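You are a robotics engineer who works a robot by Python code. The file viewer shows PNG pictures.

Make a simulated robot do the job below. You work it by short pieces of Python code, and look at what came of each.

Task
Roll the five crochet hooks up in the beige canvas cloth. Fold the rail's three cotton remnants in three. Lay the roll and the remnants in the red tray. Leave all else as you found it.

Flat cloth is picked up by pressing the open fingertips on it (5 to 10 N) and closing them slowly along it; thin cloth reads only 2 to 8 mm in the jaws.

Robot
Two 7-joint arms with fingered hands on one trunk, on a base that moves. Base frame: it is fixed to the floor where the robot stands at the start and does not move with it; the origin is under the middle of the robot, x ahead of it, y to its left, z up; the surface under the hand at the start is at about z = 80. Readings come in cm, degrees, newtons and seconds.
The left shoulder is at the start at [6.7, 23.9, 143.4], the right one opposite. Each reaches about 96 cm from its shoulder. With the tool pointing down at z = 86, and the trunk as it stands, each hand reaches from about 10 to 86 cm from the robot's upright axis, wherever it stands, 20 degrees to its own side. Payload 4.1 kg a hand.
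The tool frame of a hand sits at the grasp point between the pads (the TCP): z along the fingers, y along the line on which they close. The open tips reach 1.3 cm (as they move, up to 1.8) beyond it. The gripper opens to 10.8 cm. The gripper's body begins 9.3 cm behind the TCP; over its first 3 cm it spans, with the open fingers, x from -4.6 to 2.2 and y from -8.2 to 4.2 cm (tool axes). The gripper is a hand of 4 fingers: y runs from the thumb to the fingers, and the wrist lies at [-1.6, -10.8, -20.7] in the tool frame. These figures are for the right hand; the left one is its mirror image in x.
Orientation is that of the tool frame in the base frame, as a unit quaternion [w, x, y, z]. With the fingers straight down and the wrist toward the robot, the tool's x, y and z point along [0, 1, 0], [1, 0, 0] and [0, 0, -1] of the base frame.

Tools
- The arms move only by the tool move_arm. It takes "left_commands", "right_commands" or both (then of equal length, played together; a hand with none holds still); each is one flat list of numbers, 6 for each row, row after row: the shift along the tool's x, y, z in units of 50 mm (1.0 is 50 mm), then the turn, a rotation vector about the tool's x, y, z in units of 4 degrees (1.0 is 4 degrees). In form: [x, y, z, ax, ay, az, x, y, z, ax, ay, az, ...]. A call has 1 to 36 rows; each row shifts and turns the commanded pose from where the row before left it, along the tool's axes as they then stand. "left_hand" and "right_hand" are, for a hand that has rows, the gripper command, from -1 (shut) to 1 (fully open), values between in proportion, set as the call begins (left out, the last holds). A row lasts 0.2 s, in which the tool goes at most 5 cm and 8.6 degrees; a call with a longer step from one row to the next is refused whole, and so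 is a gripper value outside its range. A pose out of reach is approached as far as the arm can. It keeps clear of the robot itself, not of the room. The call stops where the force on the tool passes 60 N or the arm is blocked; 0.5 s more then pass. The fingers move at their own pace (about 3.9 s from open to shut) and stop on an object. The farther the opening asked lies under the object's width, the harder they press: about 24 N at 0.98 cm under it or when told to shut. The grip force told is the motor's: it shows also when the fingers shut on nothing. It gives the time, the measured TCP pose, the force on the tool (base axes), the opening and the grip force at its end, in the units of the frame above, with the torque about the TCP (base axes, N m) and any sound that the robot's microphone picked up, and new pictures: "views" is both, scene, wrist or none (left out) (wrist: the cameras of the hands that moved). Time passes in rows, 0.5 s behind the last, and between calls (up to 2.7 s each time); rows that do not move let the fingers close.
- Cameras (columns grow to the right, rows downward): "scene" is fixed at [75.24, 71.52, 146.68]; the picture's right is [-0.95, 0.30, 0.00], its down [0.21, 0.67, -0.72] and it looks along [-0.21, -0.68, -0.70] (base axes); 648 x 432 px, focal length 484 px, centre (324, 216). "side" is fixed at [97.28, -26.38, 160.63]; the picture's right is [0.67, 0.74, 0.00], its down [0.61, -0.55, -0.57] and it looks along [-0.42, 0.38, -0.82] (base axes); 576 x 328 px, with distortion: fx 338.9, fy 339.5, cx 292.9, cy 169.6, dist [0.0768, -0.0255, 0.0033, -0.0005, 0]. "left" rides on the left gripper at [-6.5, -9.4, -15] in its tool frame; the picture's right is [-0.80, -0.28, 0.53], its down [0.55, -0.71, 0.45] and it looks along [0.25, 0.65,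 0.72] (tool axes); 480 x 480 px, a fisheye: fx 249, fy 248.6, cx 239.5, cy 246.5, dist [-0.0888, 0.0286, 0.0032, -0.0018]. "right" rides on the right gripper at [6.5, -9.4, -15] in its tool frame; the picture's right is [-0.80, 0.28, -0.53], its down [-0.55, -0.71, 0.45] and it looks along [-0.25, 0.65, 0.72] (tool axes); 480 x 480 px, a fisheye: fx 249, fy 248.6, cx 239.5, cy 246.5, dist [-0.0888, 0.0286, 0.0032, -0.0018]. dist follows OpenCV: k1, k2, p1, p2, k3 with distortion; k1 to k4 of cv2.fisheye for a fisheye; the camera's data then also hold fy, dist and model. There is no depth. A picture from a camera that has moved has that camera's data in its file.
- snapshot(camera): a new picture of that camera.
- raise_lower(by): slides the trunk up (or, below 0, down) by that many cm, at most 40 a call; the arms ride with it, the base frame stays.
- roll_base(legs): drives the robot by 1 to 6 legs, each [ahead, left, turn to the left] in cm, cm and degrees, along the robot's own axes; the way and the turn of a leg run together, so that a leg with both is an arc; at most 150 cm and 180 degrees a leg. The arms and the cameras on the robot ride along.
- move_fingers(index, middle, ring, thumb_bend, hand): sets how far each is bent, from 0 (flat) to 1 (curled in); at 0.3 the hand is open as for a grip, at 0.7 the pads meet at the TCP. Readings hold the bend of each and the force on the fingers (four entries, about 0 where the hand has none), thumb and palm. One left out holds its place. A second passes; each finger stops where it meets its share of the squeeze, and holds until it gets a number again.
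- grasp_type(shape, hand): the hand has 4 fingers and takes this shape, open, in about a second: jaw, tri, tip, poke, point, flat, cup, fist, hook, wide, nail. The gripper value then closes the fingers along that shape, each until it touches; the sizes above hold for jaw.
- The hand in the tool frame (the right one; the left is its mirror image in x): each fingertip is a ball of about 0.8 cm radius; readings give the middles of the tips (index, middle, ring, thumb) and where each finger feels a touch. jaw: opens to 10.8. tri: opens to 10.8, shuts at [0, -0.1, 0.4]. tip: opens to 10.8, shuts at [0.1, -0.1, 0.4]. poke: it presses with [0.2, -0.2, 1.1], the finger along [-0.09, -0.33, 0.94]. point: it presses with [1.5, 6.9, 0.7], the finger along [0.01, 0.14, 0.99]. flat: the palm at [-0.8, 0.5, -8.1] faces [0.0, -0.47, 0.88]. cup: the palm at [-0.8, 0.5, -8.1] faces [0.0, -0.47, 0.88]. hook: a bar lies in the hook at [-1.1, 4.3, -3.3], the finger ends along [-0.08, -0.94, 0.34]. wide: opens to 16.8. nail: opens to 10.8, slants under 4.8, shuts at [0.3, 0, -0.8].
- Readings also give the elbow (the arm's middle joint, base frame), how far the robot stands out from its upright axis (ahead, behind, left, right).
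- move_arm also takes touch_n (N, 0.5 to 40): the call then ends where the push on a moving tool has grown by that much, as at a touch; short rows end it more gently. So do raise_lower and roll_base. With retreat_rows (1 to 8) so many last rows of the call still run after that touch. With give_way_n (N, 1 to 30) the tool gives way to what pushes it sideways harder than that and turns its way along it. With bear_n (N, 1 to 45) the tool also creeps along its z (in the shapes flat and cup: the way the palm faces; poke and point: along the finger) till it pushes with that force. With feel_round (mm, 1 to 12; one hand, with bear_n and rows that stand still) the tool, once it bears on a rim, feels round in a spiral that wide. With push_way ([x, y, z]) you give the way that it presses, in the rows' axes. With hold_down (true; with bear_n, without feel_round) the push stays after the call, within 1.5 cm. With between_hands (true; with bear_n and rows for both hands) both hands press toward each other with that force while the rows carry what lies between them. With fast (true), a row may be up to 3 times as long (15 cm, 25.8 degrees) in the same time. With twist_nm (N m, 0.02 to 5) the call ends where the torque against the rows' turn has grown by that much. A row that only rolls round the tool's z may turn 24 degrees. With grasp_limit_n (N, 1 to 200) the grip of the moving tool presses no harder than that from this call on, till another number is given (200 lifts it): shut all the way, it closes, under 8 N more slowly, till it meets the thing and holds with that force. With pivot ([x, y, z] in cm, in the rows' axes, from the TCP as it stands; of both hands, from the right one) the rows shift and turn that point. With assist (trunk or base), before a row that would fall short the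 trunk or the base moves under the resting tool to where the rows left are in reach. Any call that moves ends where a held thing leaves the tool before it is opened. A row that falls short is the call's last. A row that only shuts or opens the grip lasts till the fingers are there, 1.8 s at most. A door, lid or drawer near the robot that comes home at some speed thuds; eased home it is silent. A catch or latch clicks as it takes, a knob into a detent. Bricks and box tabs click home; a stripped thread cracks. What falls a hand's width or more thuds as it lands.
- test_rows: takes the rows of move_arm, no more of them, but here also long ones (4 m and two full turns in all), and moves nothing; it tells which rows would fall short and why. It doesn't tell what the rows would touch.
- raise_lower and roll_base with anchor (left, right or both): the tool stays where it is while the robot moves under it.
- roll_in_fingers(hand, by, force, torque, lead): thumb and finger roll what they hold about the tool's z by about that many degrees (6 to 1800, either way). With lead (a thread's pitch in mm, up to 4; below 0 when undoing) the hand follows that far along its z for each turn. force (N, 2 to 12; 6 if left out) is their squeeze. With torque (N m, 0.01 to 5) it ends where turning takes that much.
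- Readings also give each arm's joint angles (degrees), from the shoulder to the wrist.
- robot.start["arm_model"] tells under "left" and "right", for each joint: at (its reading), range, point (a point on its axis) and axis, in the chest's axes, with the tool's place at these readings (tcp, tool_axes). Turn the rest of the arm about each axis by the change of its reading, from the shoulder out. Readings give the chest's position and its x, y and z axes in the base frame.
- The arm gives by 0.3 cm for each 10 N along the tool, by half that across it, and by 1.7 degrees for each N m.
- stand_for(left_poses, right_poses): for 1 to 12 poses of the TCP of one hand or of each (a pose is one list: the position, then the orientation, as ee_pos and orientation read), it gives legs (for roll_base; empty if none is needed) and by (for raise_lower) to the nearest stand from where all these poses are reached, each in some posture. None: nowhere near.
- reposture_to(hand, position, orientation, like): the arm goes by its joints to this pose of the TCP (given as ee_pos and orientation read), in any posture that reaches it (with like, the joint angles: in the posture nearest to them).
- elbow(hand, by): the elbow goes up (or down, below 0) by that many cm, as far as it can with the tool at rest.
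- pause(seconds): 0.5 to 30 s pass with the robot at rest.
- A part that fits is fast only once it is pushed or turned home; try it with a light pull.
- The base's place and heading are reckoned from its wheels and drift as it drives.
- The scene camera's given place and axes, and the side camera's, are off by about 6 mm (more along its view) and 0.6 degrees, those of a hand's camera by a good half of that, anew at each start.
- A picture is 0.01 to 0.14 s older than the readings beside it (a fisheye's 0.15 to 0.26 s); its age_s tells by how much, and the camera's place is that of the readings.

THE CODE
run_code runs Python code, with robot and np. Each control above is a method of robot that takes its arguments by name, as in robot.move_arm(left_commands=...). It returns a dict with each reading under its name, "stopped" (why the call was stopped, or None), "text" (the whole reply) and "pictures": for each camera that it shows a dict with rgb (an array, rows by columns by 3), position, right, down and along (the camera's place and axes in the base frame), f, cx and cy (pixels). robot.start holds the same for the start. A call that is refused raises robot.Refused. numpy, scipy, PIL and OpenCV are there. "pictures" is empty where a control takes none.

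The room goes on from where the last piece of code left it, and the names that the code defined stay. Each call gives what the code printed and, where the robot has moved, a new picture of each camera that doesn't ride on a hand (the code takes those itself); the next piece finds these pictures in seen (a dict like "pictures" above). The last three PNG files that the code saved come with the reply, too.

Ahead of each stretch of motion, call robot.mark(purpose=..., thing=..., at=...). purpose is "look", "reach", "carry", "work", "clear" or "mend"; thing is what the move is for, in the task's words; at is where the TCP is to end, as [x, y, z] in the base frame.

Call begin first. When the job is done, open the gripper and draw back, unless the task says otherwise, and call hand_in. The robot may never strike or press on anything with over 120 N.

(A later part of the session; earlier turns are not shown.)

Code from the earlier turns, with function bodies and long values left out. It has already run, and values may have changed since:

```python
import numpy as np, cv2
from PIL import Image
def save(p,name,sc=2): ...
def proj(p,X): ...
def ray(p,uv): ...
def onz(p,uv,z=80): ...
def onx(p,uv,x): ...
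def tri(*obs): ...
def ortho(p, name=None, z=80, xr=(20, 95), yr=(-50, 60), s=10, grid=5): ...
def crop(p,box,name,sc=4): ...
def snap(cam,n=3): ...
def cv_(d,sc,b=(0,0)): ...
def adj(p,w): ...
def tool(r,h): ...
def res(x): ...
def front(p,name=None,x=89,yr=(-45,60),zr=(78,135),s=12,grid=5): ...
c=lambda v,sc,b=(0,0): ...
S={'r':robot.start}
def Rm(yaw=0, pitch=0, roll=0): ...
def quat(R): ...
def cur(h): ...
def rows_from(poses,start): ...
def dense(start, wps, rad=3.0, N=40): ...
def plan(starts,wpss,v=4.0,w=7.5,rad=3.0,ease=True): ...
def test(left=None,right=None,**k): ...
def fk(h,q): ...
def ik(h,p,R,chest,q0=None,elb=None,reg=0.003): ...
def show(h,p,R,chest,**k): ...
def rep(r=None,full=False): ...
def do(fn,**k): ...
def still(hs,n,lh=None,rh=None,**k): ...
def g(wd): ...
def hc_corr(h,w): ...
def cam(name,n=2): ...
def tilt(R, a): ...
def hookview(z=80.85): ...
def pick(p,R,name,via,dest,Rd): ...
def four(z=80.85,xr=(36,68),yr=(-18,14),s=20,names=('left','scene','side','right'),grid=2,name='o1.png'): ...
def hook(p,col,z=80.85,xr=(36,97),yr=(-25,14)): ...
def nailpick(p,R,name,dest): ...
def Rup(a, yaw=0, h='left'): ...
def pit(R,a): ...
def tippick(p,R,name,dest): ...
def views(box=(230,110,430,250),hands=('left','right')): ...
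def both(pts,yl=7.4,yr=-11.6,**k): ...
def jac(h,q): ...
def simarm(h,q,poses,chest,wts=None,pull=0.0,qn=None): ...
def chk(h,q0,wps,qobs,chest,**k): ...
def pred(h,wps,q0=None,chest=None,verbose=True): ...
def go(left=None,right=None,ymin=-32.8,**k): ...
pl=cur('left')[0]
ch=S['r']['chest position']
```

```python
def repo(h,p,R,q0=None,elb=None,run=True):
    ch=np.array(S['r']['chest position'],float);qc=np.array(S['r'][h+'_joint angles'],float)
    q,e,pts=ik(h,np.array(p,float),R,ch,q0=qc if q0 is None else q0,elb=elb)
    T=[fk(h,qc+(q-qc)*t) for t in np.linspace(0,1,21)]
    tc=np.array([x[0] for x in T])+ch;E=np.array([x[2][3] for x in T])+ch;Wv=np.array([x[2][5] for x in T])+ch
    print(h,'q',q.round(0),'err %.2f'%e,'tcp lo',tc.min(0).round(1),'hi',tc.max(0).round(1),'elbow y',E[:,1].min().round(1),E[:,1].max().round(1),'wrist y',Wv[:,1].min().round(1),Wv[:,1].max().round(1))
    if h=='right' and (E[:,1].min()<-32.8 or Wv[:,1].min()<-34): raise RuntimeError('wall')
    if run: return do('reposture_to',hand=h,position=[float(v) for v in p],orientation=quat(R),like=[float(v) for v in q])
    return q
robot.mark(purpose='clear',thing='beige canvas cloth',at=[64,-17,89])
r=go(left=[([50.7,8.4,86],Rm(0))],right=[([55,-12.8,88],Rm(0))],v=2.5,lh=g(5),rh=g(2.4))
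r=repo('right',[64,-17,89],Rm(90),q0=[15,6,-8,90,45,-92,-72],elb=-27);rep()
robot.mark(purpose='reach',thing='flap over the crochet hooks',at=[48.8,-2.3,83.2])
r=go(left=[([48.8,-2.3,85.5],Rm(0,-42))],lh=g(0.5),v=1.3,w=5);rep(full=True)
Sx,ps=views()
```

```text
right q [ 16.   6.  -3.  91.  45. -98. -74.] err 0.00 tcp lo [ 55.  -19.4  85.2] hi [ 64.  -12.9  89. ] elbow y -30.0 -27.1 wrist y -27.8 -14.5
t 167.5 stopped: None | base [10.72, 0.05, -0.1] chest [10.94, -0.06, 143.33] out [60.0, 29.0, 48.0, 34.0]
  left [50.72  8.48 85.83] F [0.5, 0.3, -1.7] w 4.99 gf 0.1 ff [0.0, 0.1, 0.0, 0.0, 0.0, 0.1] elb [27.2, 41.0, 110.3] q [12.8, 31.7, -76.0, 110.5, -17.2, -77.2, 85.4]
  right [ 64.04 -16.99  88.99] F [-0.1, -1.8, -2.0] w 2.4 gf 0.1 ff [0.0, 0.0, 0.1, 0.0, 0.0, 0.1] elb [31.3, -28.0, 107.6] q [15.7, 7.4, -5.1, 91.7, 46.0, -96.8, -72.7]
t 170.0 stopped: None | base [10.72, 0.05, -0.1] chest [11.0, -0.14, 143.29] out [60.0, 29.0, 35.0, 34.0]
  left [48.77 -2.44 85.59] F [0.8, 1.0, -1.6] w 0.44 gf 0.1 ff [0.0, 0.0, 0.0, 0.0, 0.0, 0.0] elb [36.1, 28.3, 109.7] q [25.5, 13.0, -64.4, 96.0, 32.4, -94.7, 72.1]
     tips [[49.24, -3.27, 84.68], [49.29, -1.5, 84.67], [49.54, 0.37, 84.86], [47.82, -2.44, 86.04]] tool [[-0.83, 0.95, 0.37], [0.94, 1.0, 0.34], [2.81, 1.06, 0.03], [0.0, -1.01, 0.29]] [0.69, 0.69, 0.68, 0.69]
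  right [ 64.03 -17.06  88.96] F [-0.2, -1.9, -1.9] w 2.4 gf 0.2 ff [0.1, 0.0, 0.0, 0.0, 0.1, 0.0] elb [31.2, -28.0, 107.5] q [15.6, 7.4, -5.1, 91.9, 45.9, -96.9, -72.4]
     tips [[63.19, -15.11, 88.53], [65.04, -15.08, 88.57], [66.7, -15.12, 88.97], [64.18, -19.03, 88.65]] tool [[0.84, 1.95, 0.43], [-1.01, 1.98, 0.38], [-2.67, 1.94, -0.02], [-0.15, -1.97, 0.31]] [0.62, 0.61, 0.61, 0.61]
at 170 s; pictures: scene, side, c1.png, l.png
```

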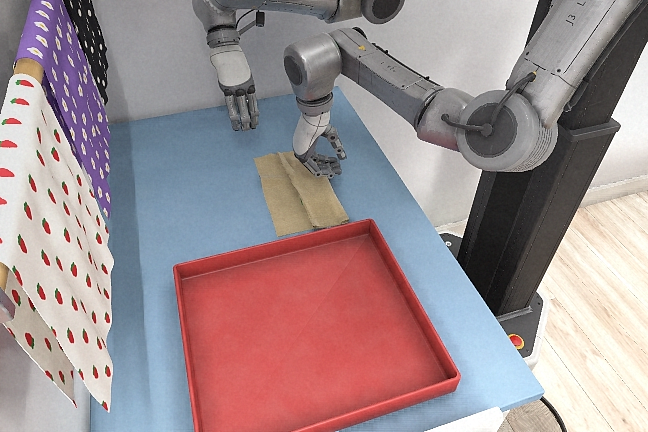

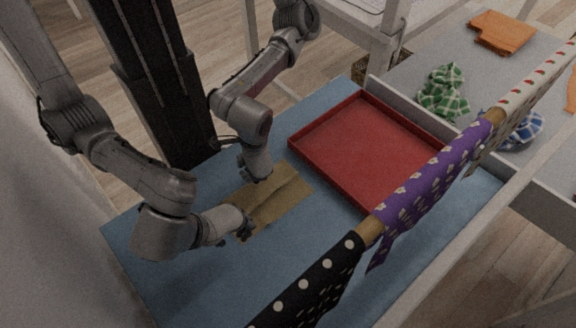

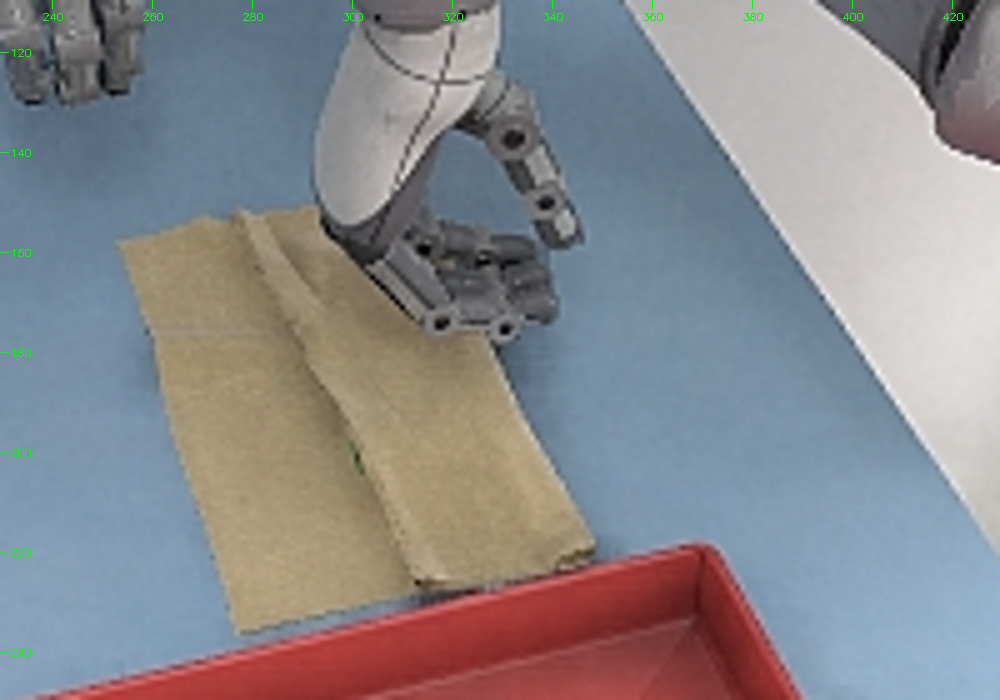

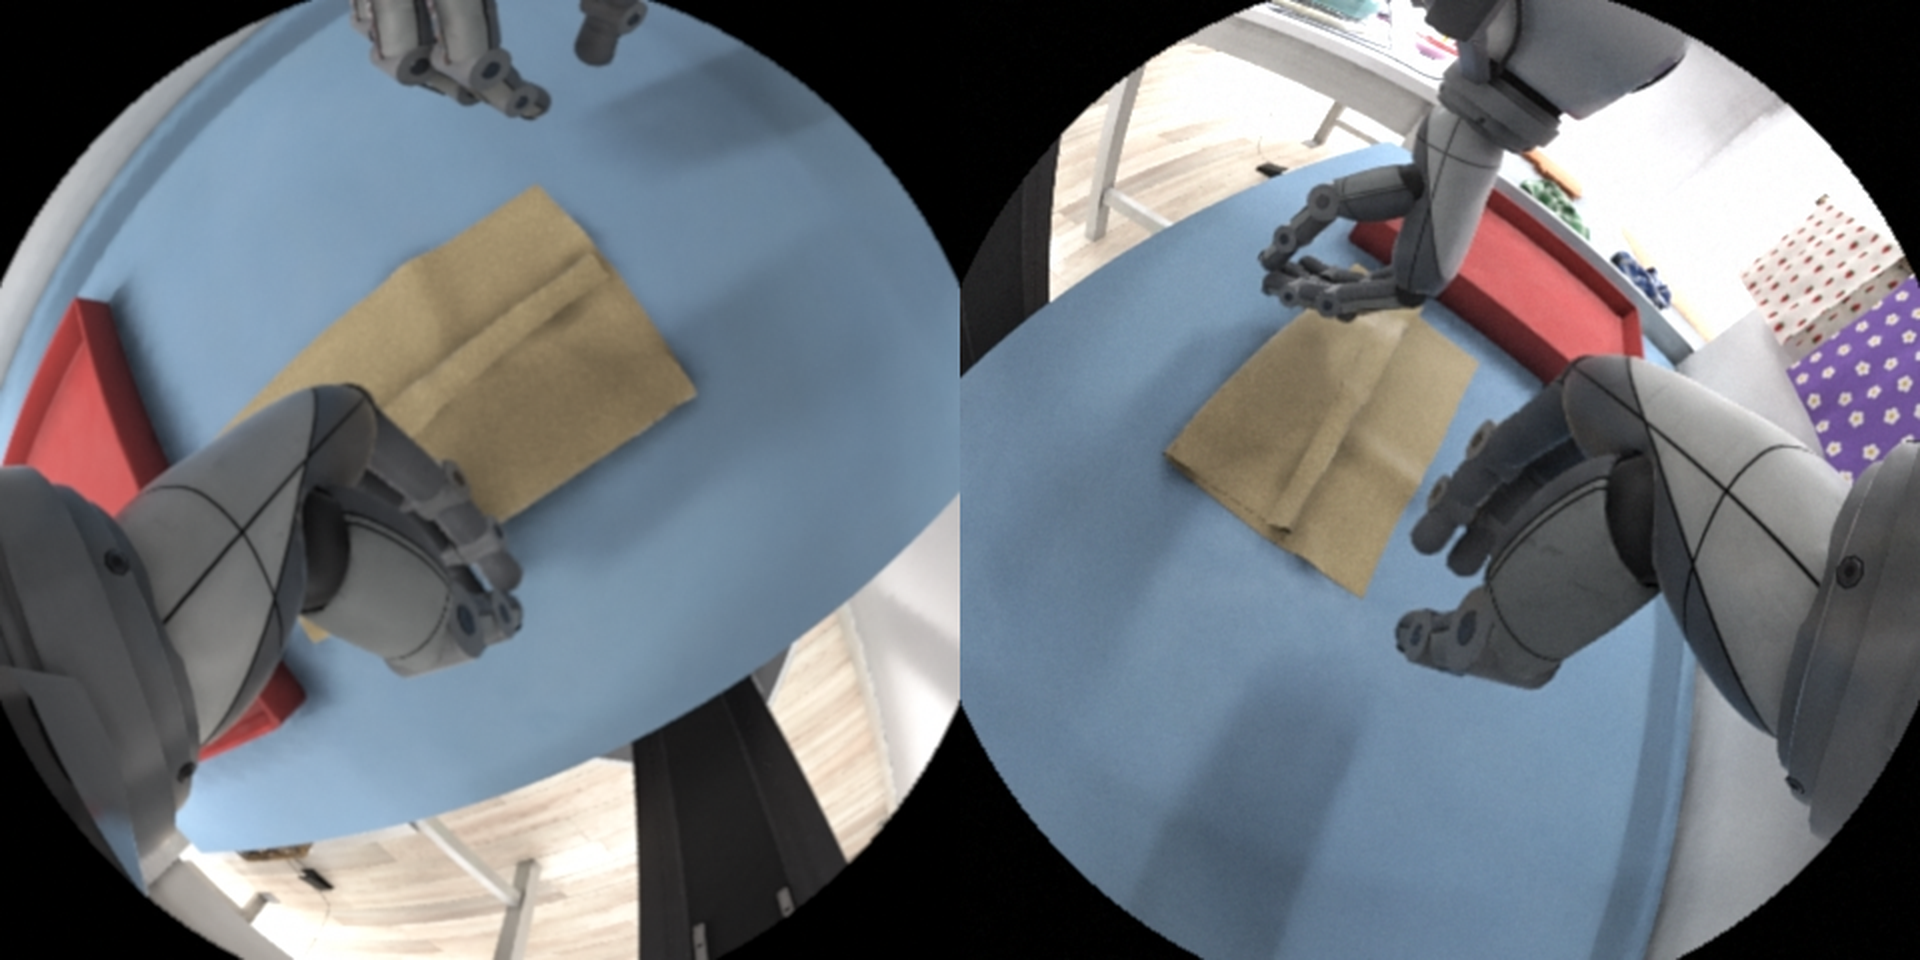

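```python
def sidev(p,name=None,y=-3,xr=(44,72),zr=(78,92),s=45,grid=1):
    zs=np.arange(zr[1],zr[0],-1/s); xs=np.arange(xr[0],xr[1],1/s)
    X,Z=np.meshgrid(xs,zs); uv=proj(p,np.stack([X,np.full_like(X,y),Z],-1)).astype(np.float32)
    im=np.ascontiguousarray(cv2.remap(p['rgb'],uv[...,0],uv[...,1],cv2.INTER_CUBIC)); ov=im.copy()
    for z in np.arange(zr[0],zr[1],grid):
        r=int(round((zr[1]-z)*s)); cv2.line(ov,(0,r),(im.shape[1],r),(0,255,0),1)
        for a in(im,ov):cv2.putText(a,'%g'%z,(2,r-2),0,0.4,(255,255,0),1)
    for x in np.arange(xr[0],xr[1],grid):
        cc=int(round((x-xr[0])*s)); cv2.line(ov,(cc,0),(cc,im.shape[0]),(0,255,0),1)
        for a in(im,ov):cv2.putText(a,'%g'%x,(cc+2,12),0,0.4,(255,255,0),1)
    im=cv2.addWeighted(ov,0.25,im,0.75,0)
    if name: Image.fromarray(im).save(name)
    return im
Rx=cam('right',4)
Image.fromarray(np.vstack([sidev(Rx,y=-3.3),sidev(Rx,y=-14,zr=(78,85))])).save('o1.png')
```

```text
at 170 s; pictures: o1.png
```

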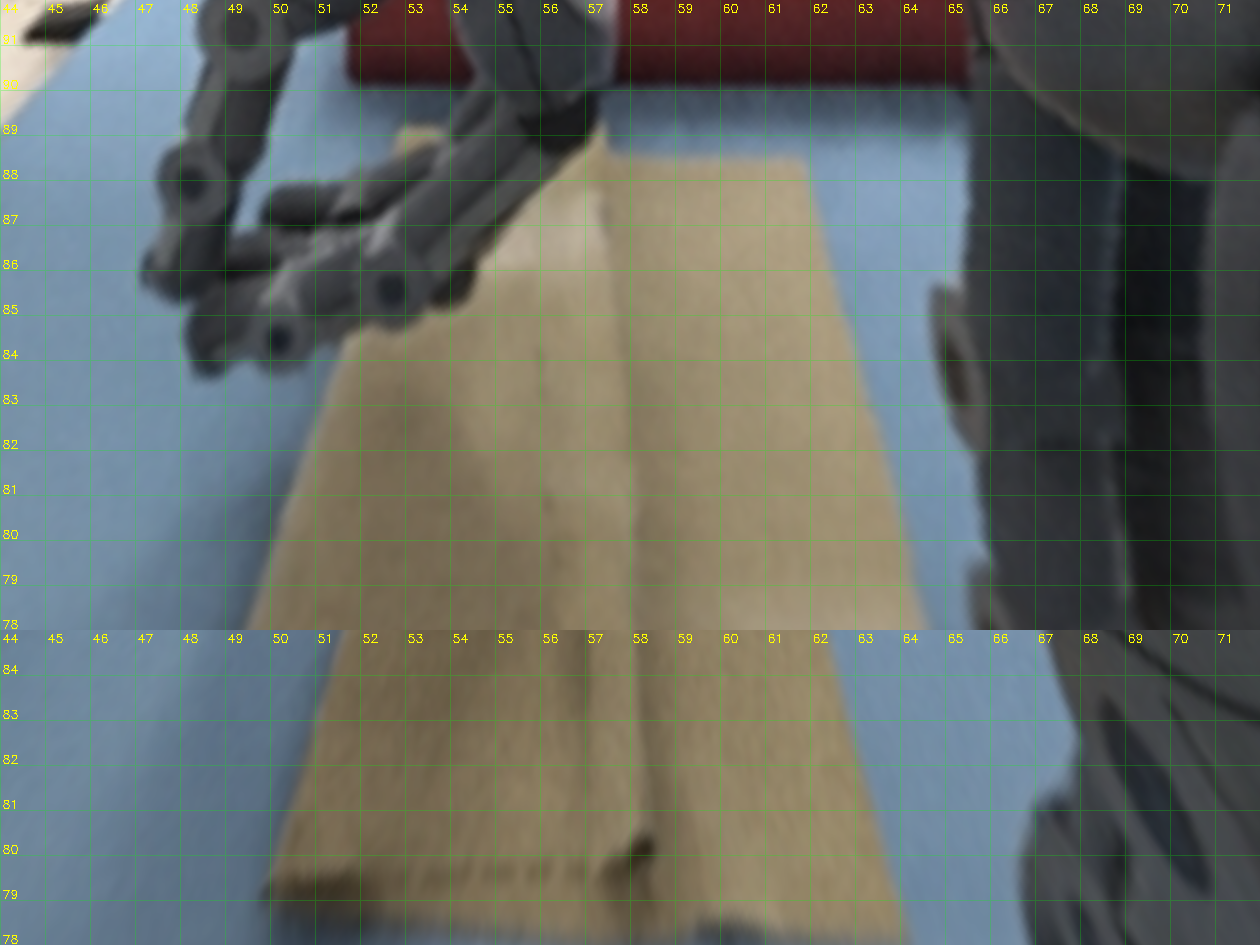

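```python
robot.mark(purpose='work',thing='crochet hooks in the beige canvas cloth (roll on)',at=[62,-2.3,83.2])
Rk=Rm(0,-49)
print(test(left=[([49.3,-2.3,83.2],Rk),([63,-2.3,83.2],Rk)])['text'][:200])
r=go(left=[([49.3,-2.3,84.0],Rk)],v=0.8,w=4)
r=go(left=[([49.3,-2.3,82.7],Rk)],v=0.2,ease=False,touch_n=5);rep(full=True)
Sx,ps=views()
```

```text
every row is in reach
left fingertips at the last pose, as now bent (base frame): [[63.4, -3.0, 82.1], [63.4, -1.2, 82.1], [63.8, 0.6, 82.2], [62.2, -2.3, 83.6]]
   > left_touch: [-, [0.96, 3.27, -0.3], -, -]
t 173.0 stopped: stopped in row 7 (left hand): the force on the tool changed by as much as was asked; the commanded pose now lies on the row's line, as far along as the tool got | base [10.72, 0.05, -0.1] chest [10.95, -0.14, 143.29] out [60.0, 29.0, 34.0, 34.0]
  left [49.38 -2.38 83.47] F [0.8, 1.9, 4.8] w 0.51 gf 0.0 ff [0.1, 6.5, 0.0, 0.0, 0.0, 0.0] elb [37.4, 26.4, 110.1] q [27.6, 10.4, -62.4, 86.3, 39.2, -93.4, 67.3]
     tips [[49.73, -3.2, 82.51], [49.54, -1.37, 82.6], [50.06, 0.43, 82.67], [48.44, -2.44, 84.07]] tool [[-0.83, 0.95, 0.37], [1.01, 0.76, 0.46], [2.81, 1.06, 0.03], [-0.06, -1.07, 0.31]] [0.69, 0.7, 0.68, 0.68]
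  right [ 64.04 -17.06  88.97] F [-0.3, -1.9, -1.9] w 2.4 gf 0.0 ff [0.0, 0.0, 0.0, 0.0, 0.1, 0.1] elb [31.3, -28.0, 107.5] q [15.6, 7.4, -5.1, 91.8, 45.9, -96.8, -72.5]
     tips [[63.2, -15.11, 88.54], [65.05, -15.08, 88.58], [66.71, -15.12, 88.98], [64.19, -19.03, 88.66]] tool [[0.84, 1.95, 0.43], [-1.01, 1.98, 0.38], [-2.67, 1.94, -0.02], [-0.15, -1.97, 0.31]] [0.62, 0.61, 0.61, 0.61]
at 174 s; pictures: scene, side, c1.png, l.png
```

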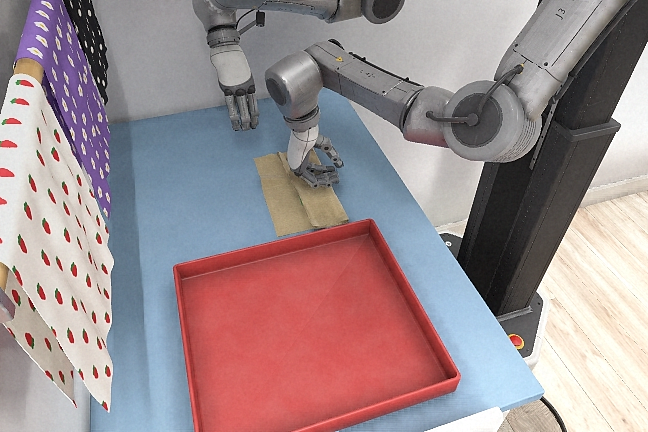

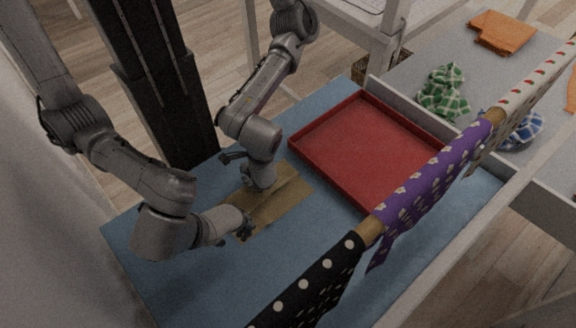

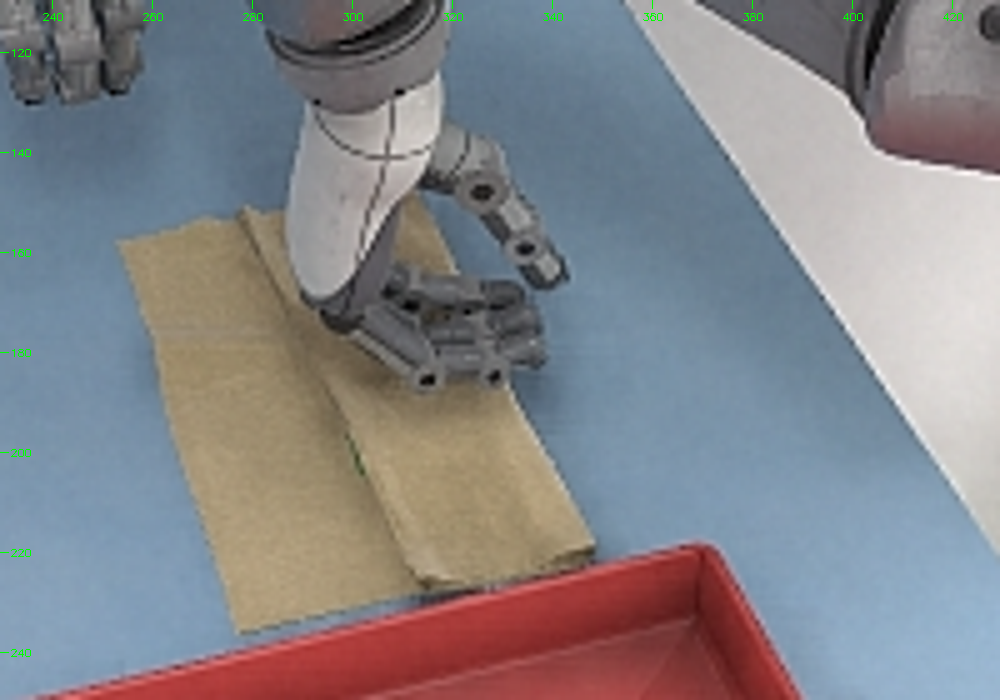

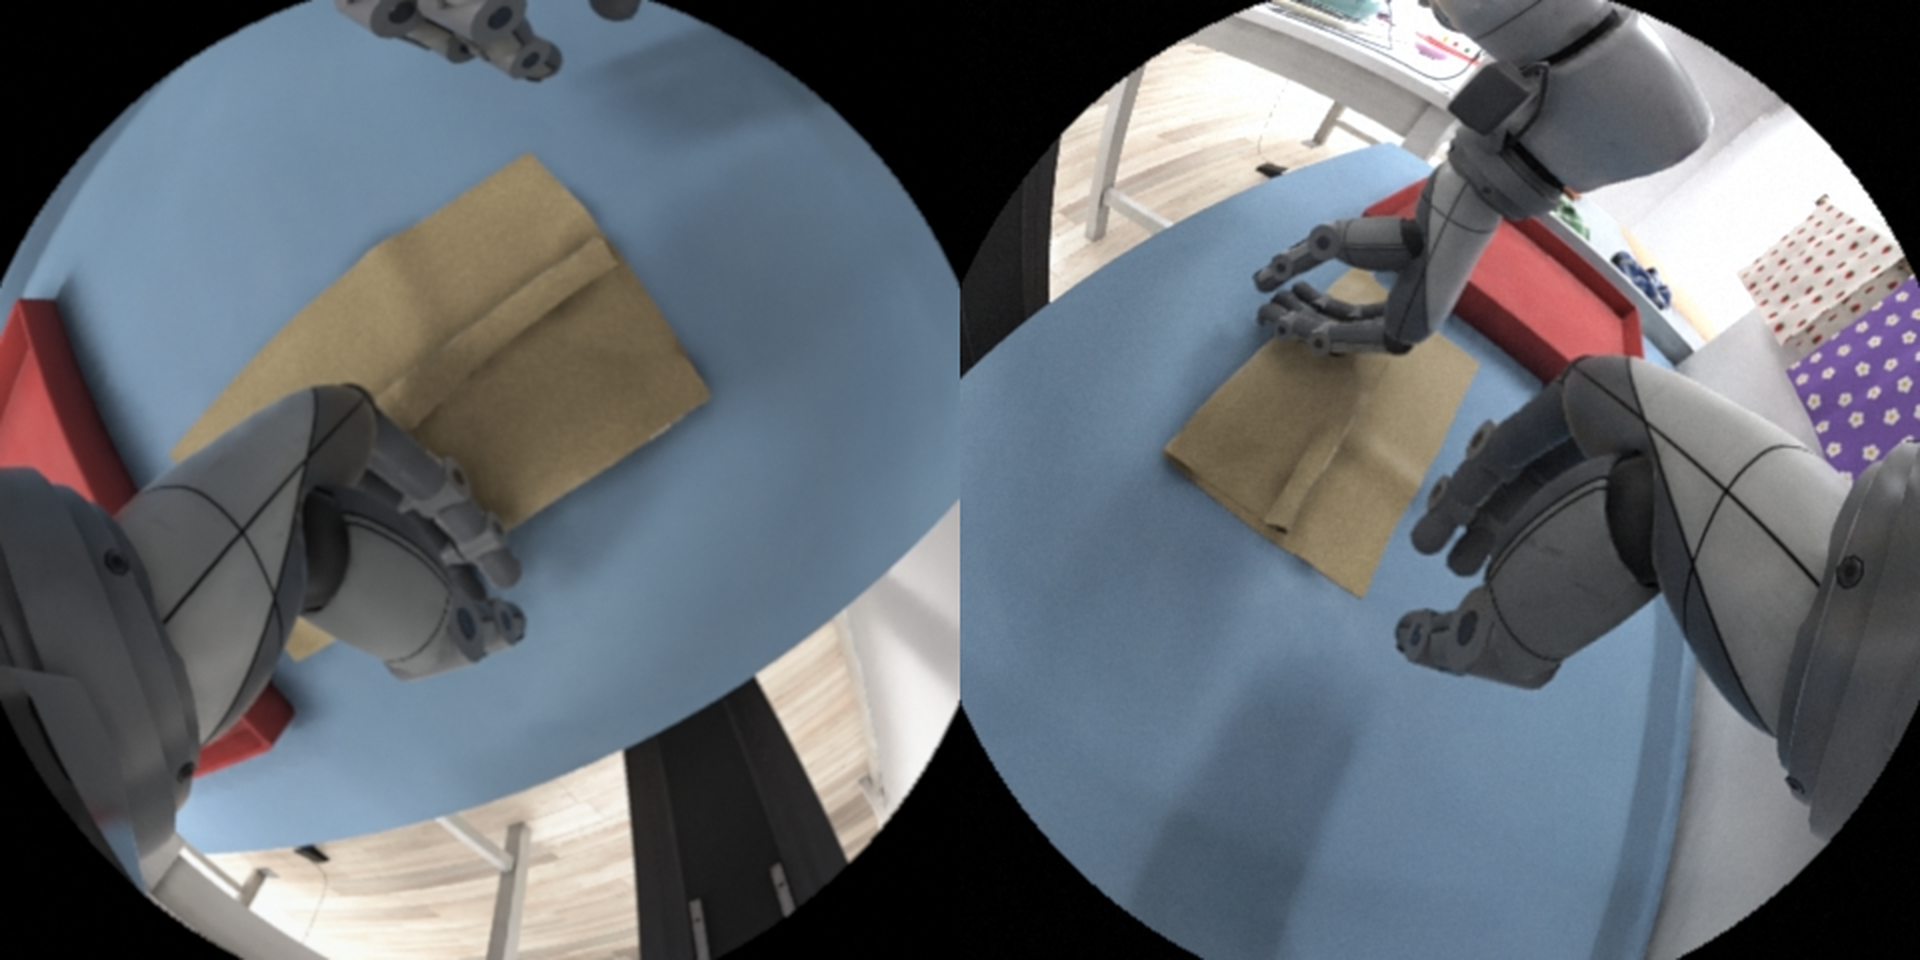

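```python
r=go(left=[([56.4,-2.3,83.5],Rk)],v=0.6);rep()
Sx,ps=views()
ims=[ortho(p,None,z=80.8,xr=(48,76),yr=(-18,14),s=25,grid=2) for p in (ps[0],Sx)]
Image.fromarray(np.hstack(ims)).save('o1.png')
```

```text
> left_touch: [-, [0.92, 3.96, -1.22], -, -]
t 178.8 stopped: None | base [10.72, 0.05, -0.1] chest [10.98, -0.18, 143.29] out [60.0, 29.0, 32.0, 34.0]
  left [56.36 -2.23 83.53] F [0.6, 1.5, 7.6] w 0.59 gf 0.0 ff [0.1, 3.4, 0.0, 0.1, 0.1, 0.0] elb [41.5, 23.7, 112.7] q [35.0, 7.5, -59.2, 73.0, 43.8, -89.8, 60.0]
  right [ 64.04 -17.09  88.97] F [-0.2, -2.0, -2.0] w 2.4 gf 0.1 ff [0.1, 0.0, 0.0, 0.1, 0.0, 0.0] elb [31.2, -28.0, 107.5] q [15.6, 7.4, -5.1, 91.9, 45.9, -96.9, -72.4]
at 180 s; pictures: scene, side, c1.png, l.png, o1.png
```

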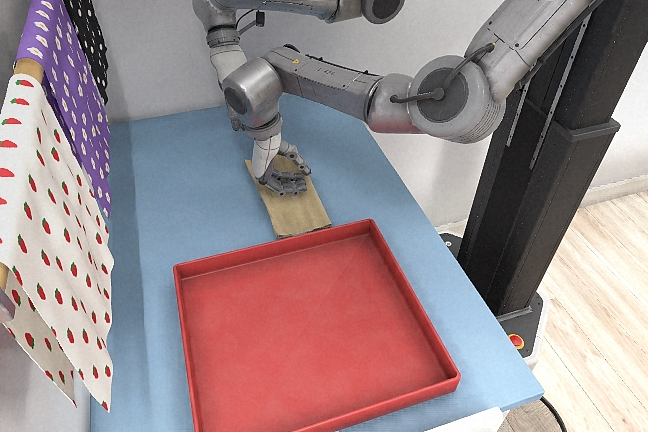

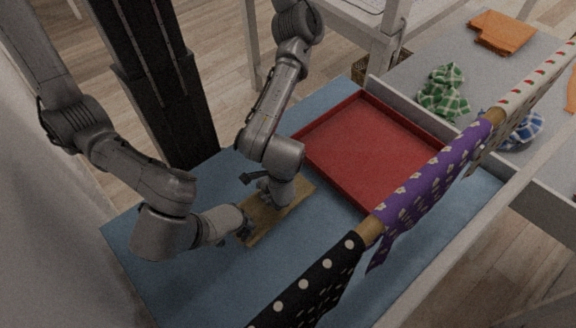

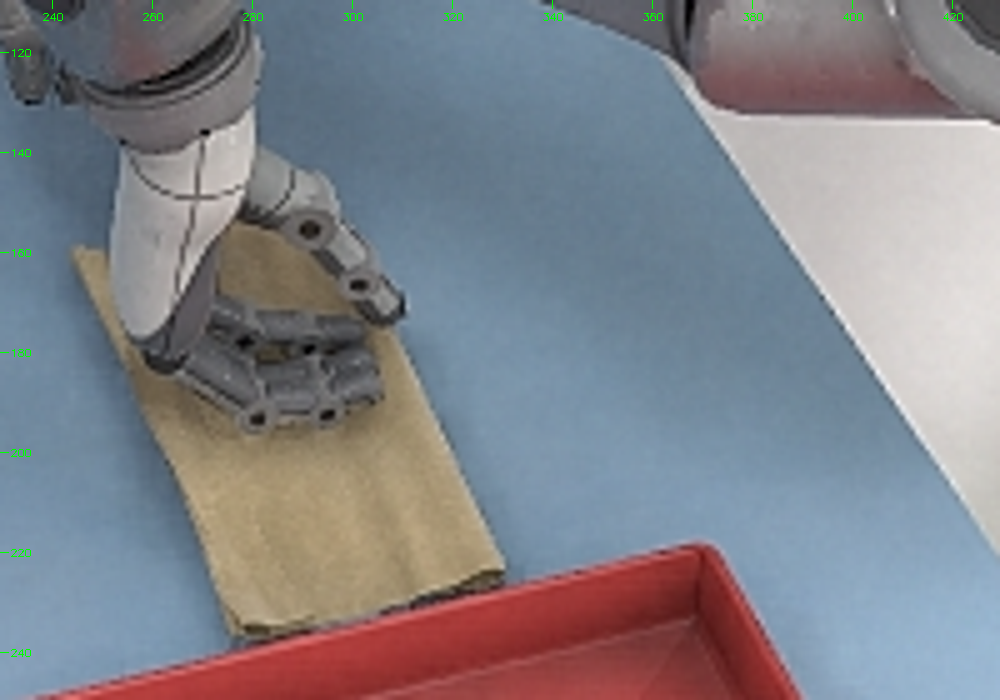

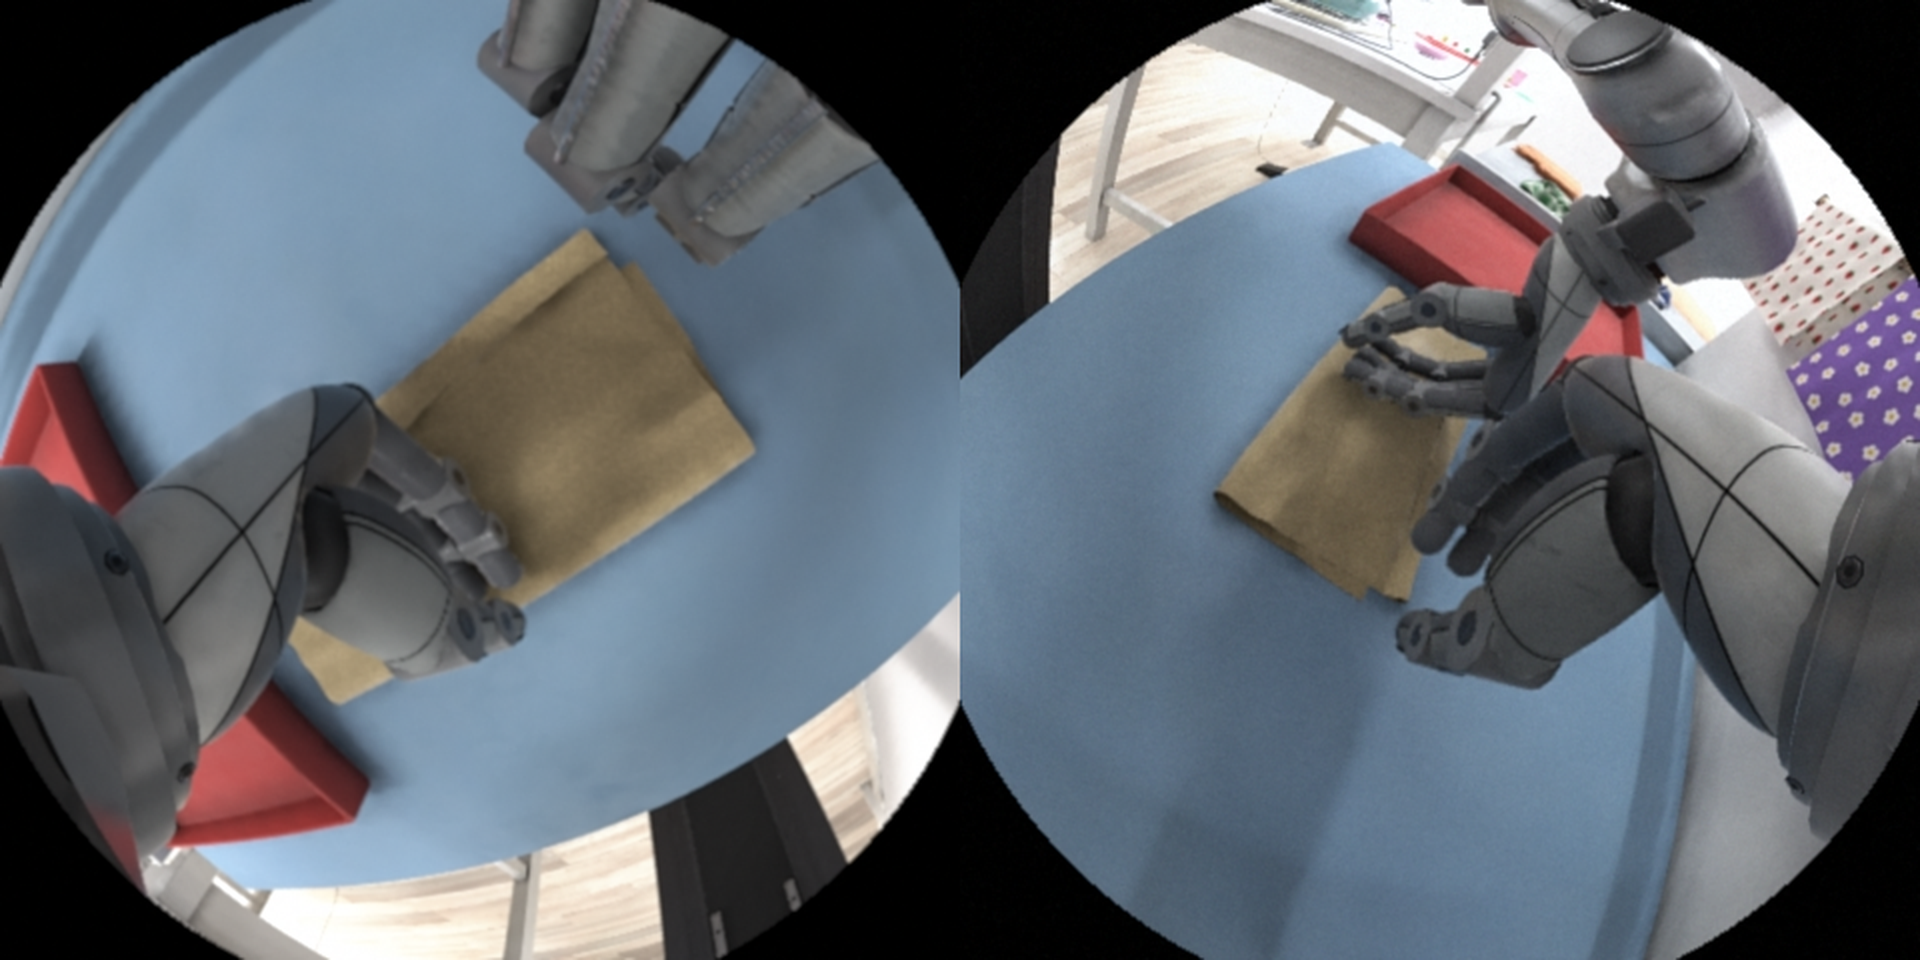

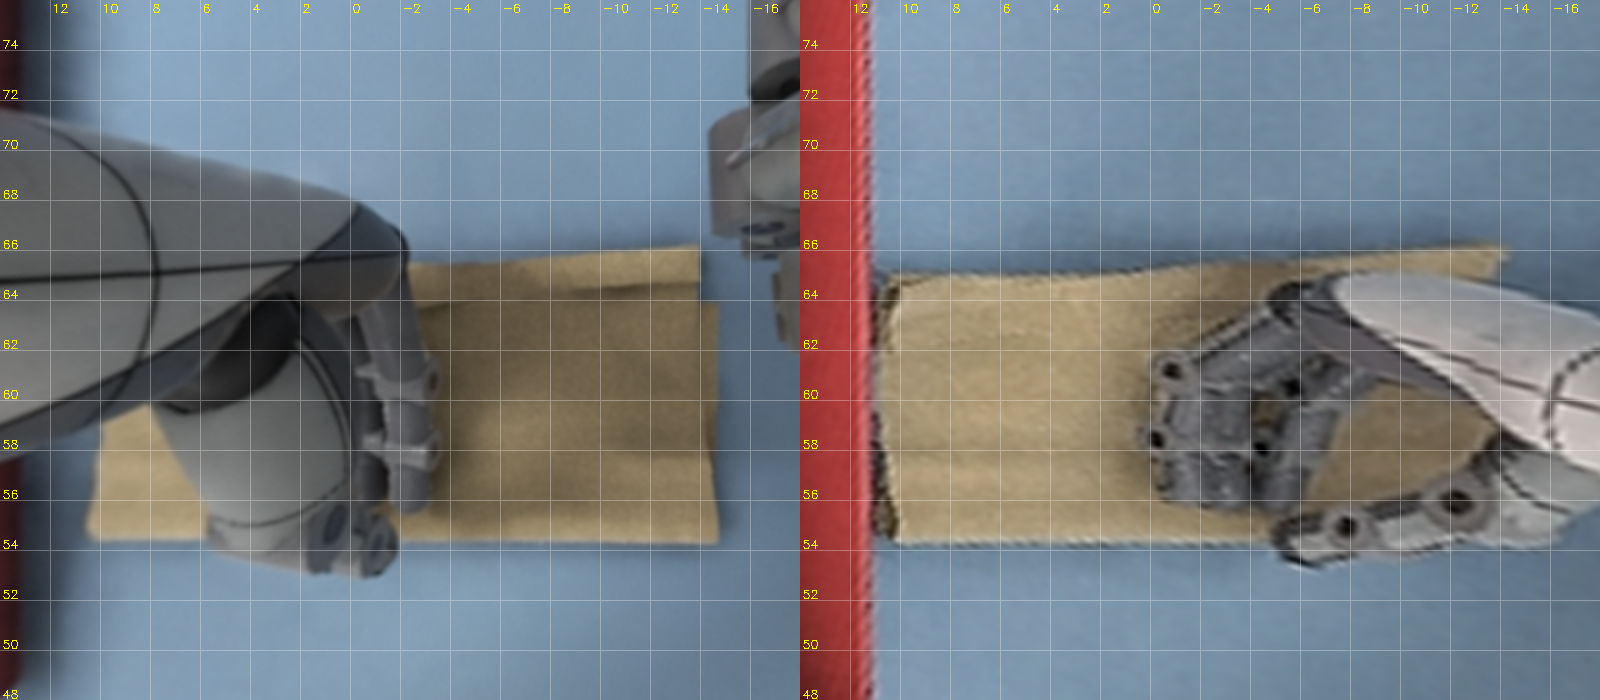

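```python
def enh(im,lo=2,hi=98,mask=None):
    g_=cv2.GaussianBlur(im[...,0].astype(np.float32),(0,0),2.5);m=(im[...,0].astype(int)-im[...,2])>20
    a,b=np.percentile(g_[m],[lo,hi]);return np.clip((g_-a)/(b-a)*255,0,255).astype(np.uint8)
Lx=cam('left',6);Sx=cam('scene',6);Rx=cam('right',6)
def grid_on(im,xr,yr,s,st=1):
    im=np.ascontiguousarray(np.dstack([im]*3) if im.ndim==2 else im)
    for x in np.arange(xr[0],xr[1],st):
        r=int((xr[1]-x)*s);cv2.line(im,(0,r),(12,r),(0,255,0),1);cv2.putText(im,'%g'%x,(14,r+4),0,0.4,(0,255,0),1)
    for y in np.arange(yr[0],yr[1],2*st):
        cc=int((yr[1]-y)*s);cv2.line(im,(cc,0),(cc,10),(0,255,0),1);cv2.putText(im,'%g'%y,(cc-5,22),0,0.4,(0,255,0),1)
    return im
xr=(52,68);yr=(-16,12)
Image.fromarray(np.vstack([grid_on(enh(ortho(p,None,z=81.1,xr=xr,yr=yr,s=30,grid=0)),xr,yr,30) for p in(Lx,Sx,Rx)])).save('o1.png')
```

```text
at 180 s; pictures: o1.png
```

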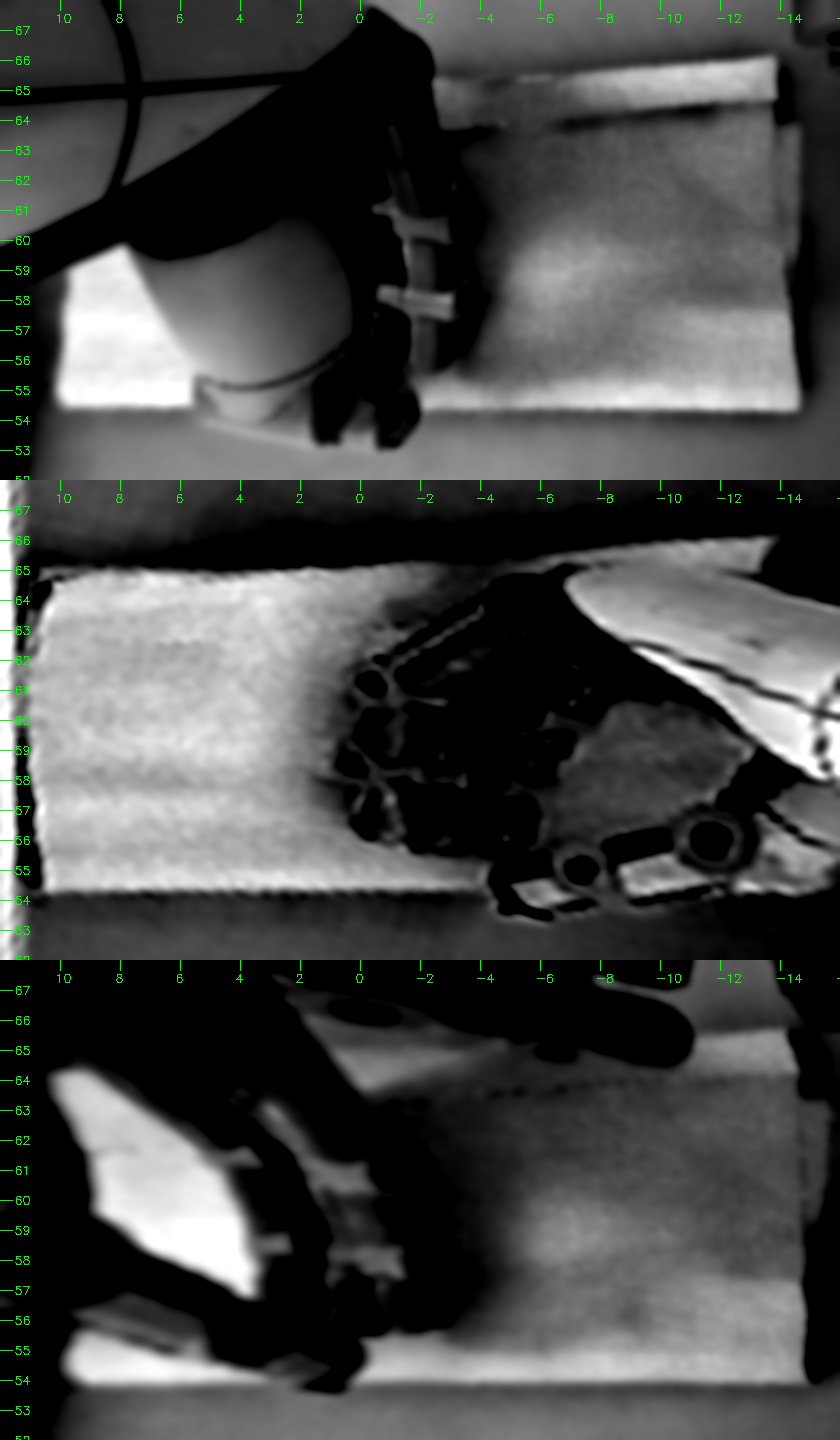

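```python
rep(full=True)
import inspect
sc,hh=views()
```

```text
t 178.8 stopped: None | base [10.72, 0.05, -0.1] chest [10.98, -0.18, 143.29] out [60.0, 29.0, 32.0, 34.0]
  left [56.36 -2.23 83.53] F [0.6, 1.5, 7.6] w 0.59 gf 0.0 ff [0.1, 3.4, 0.0, 0.1, 0.1, 0.0] elb [41.5, 23.7, 112.7] q [35.0, 7.5, -59.2, 73.0, 43.8, -89.8, 60.0]
     tips [[56.7, -3.06, 82.57], [56.86, -1.25, 82.27], [57.05, 0.58, 82.72], [55.42, -2.29, 84.13]] tool [[-0.83, 0.95, 0.37], [0.98, 1.28, 0.46], [2.81, 1.06, 0.03], [-0.06, -1.07, 0.31]] [0.69, 0.67, 0.68, 0.68]
  right [ 64.04 -17.09  88.97] F [-0.2, -2.0, -2.0] w 2.4 gf 0.1 ff [0.1, 0.0, 0.0, 0.1, 0.0, 0.0] elb [31.2, -28.0, 107.5] q [15.6, 7.4, -5.1, 91.9, 45.9, -96.9, -72.4]
     tips [[63.2, -15.14, 88.54], [65.05, -15.11, 88.58], [66.71, -15.15, 88.98], [64.19, -19.06, 88.66]] tool [[0.84, 1.95, 0.43], [-1.01, 1.98, 0.38], [-2.67, 1.94, -0.02], [-0.15, -1.97, 0.31]] [0.62, 0.61, 0.61, 0.61]
at 180 s; pictures: c1.png, l.png
```

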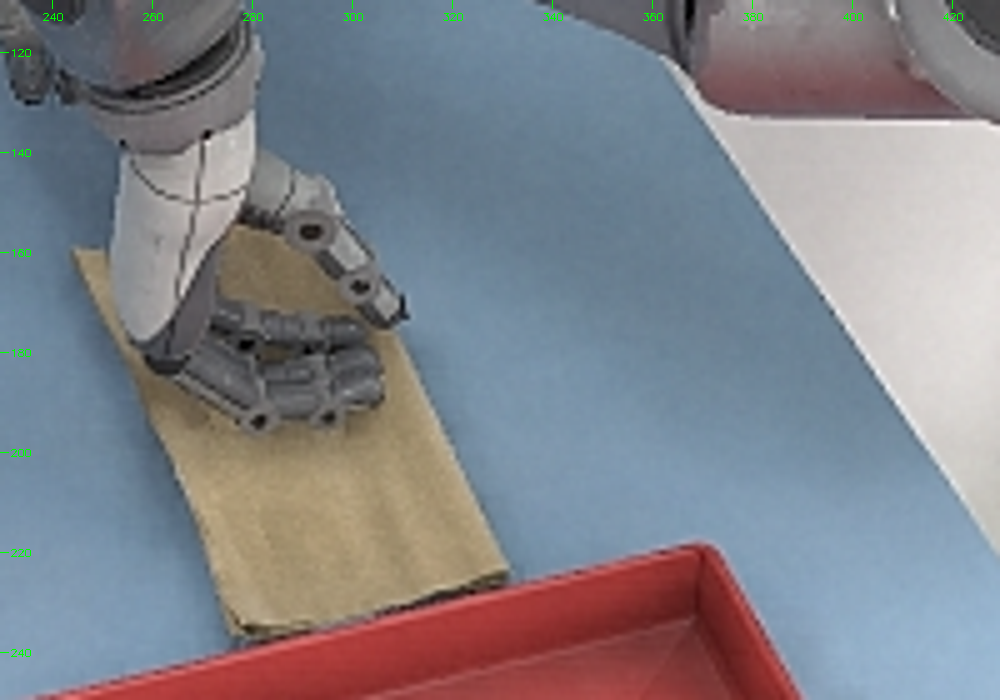

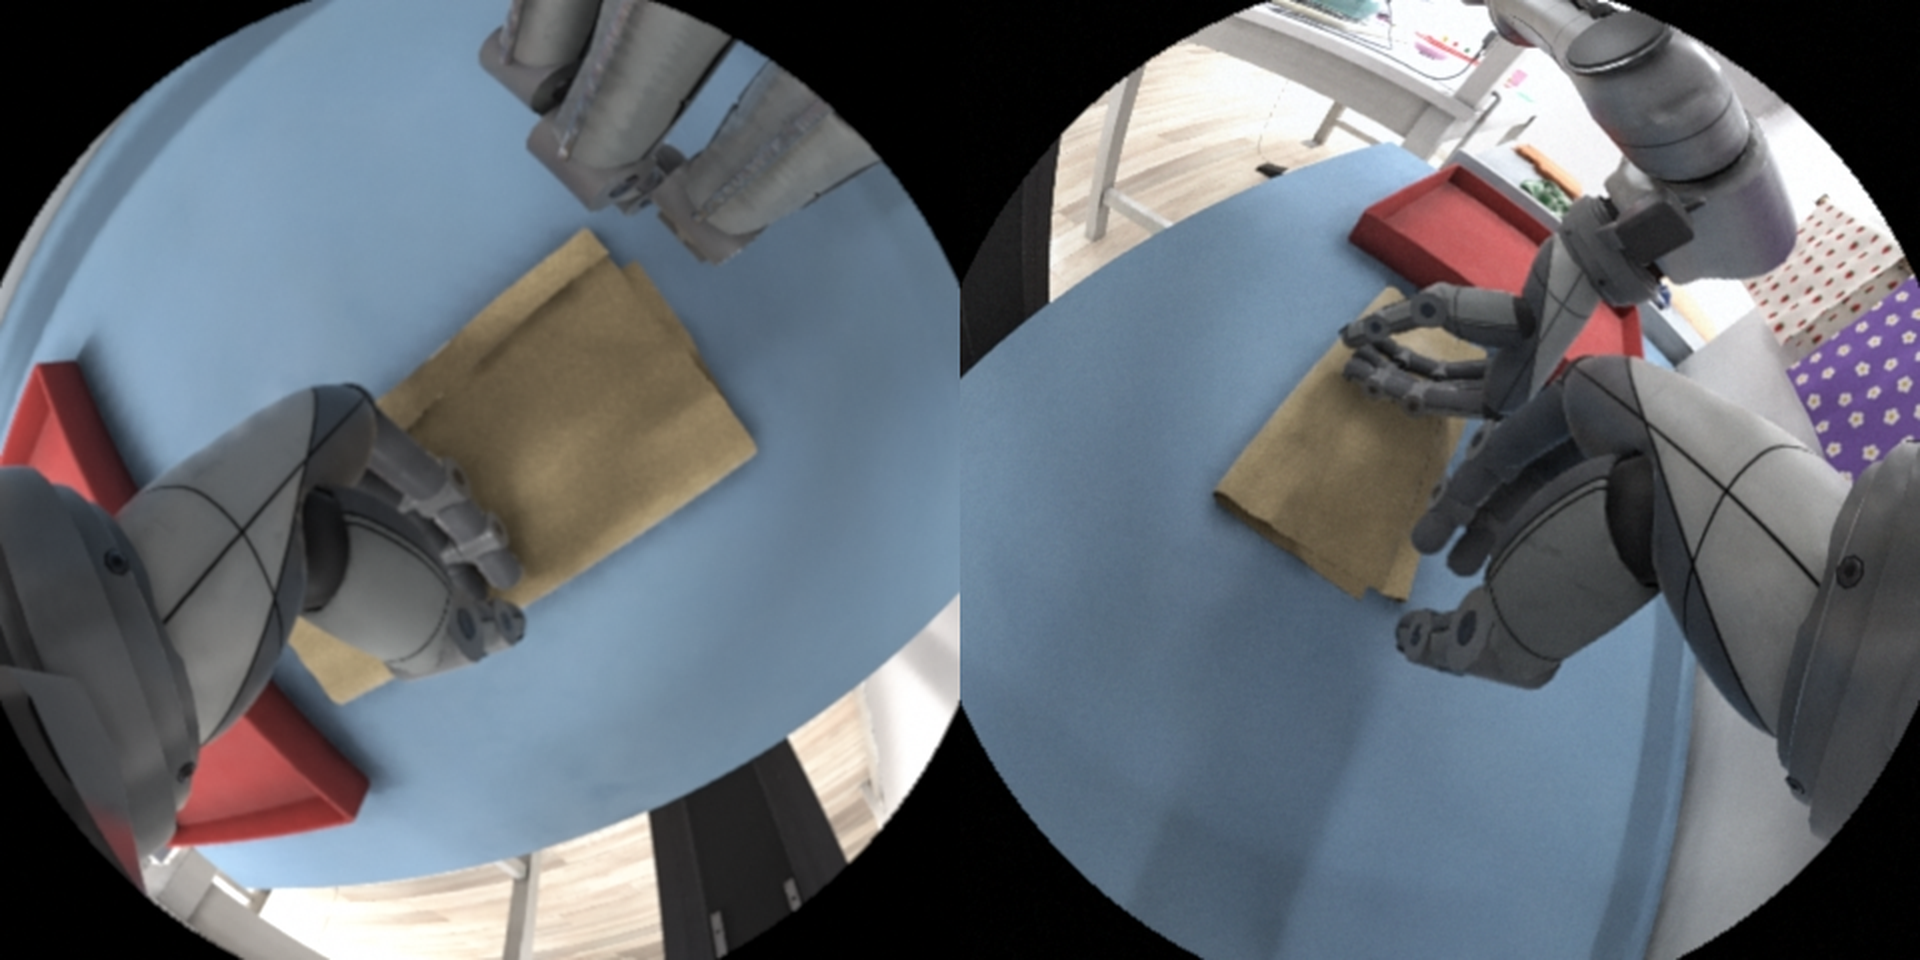

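```python
ps=four(z=80.5,xr=(50,72),yr=(-18,14),s=28)
save(np.hstack([cam('scene',2)['rgb'][:328,:], cam('side',2)['rgb']]),'a.png',1)
```

```text
at 180 s; pictures: o1.png, a.png
```

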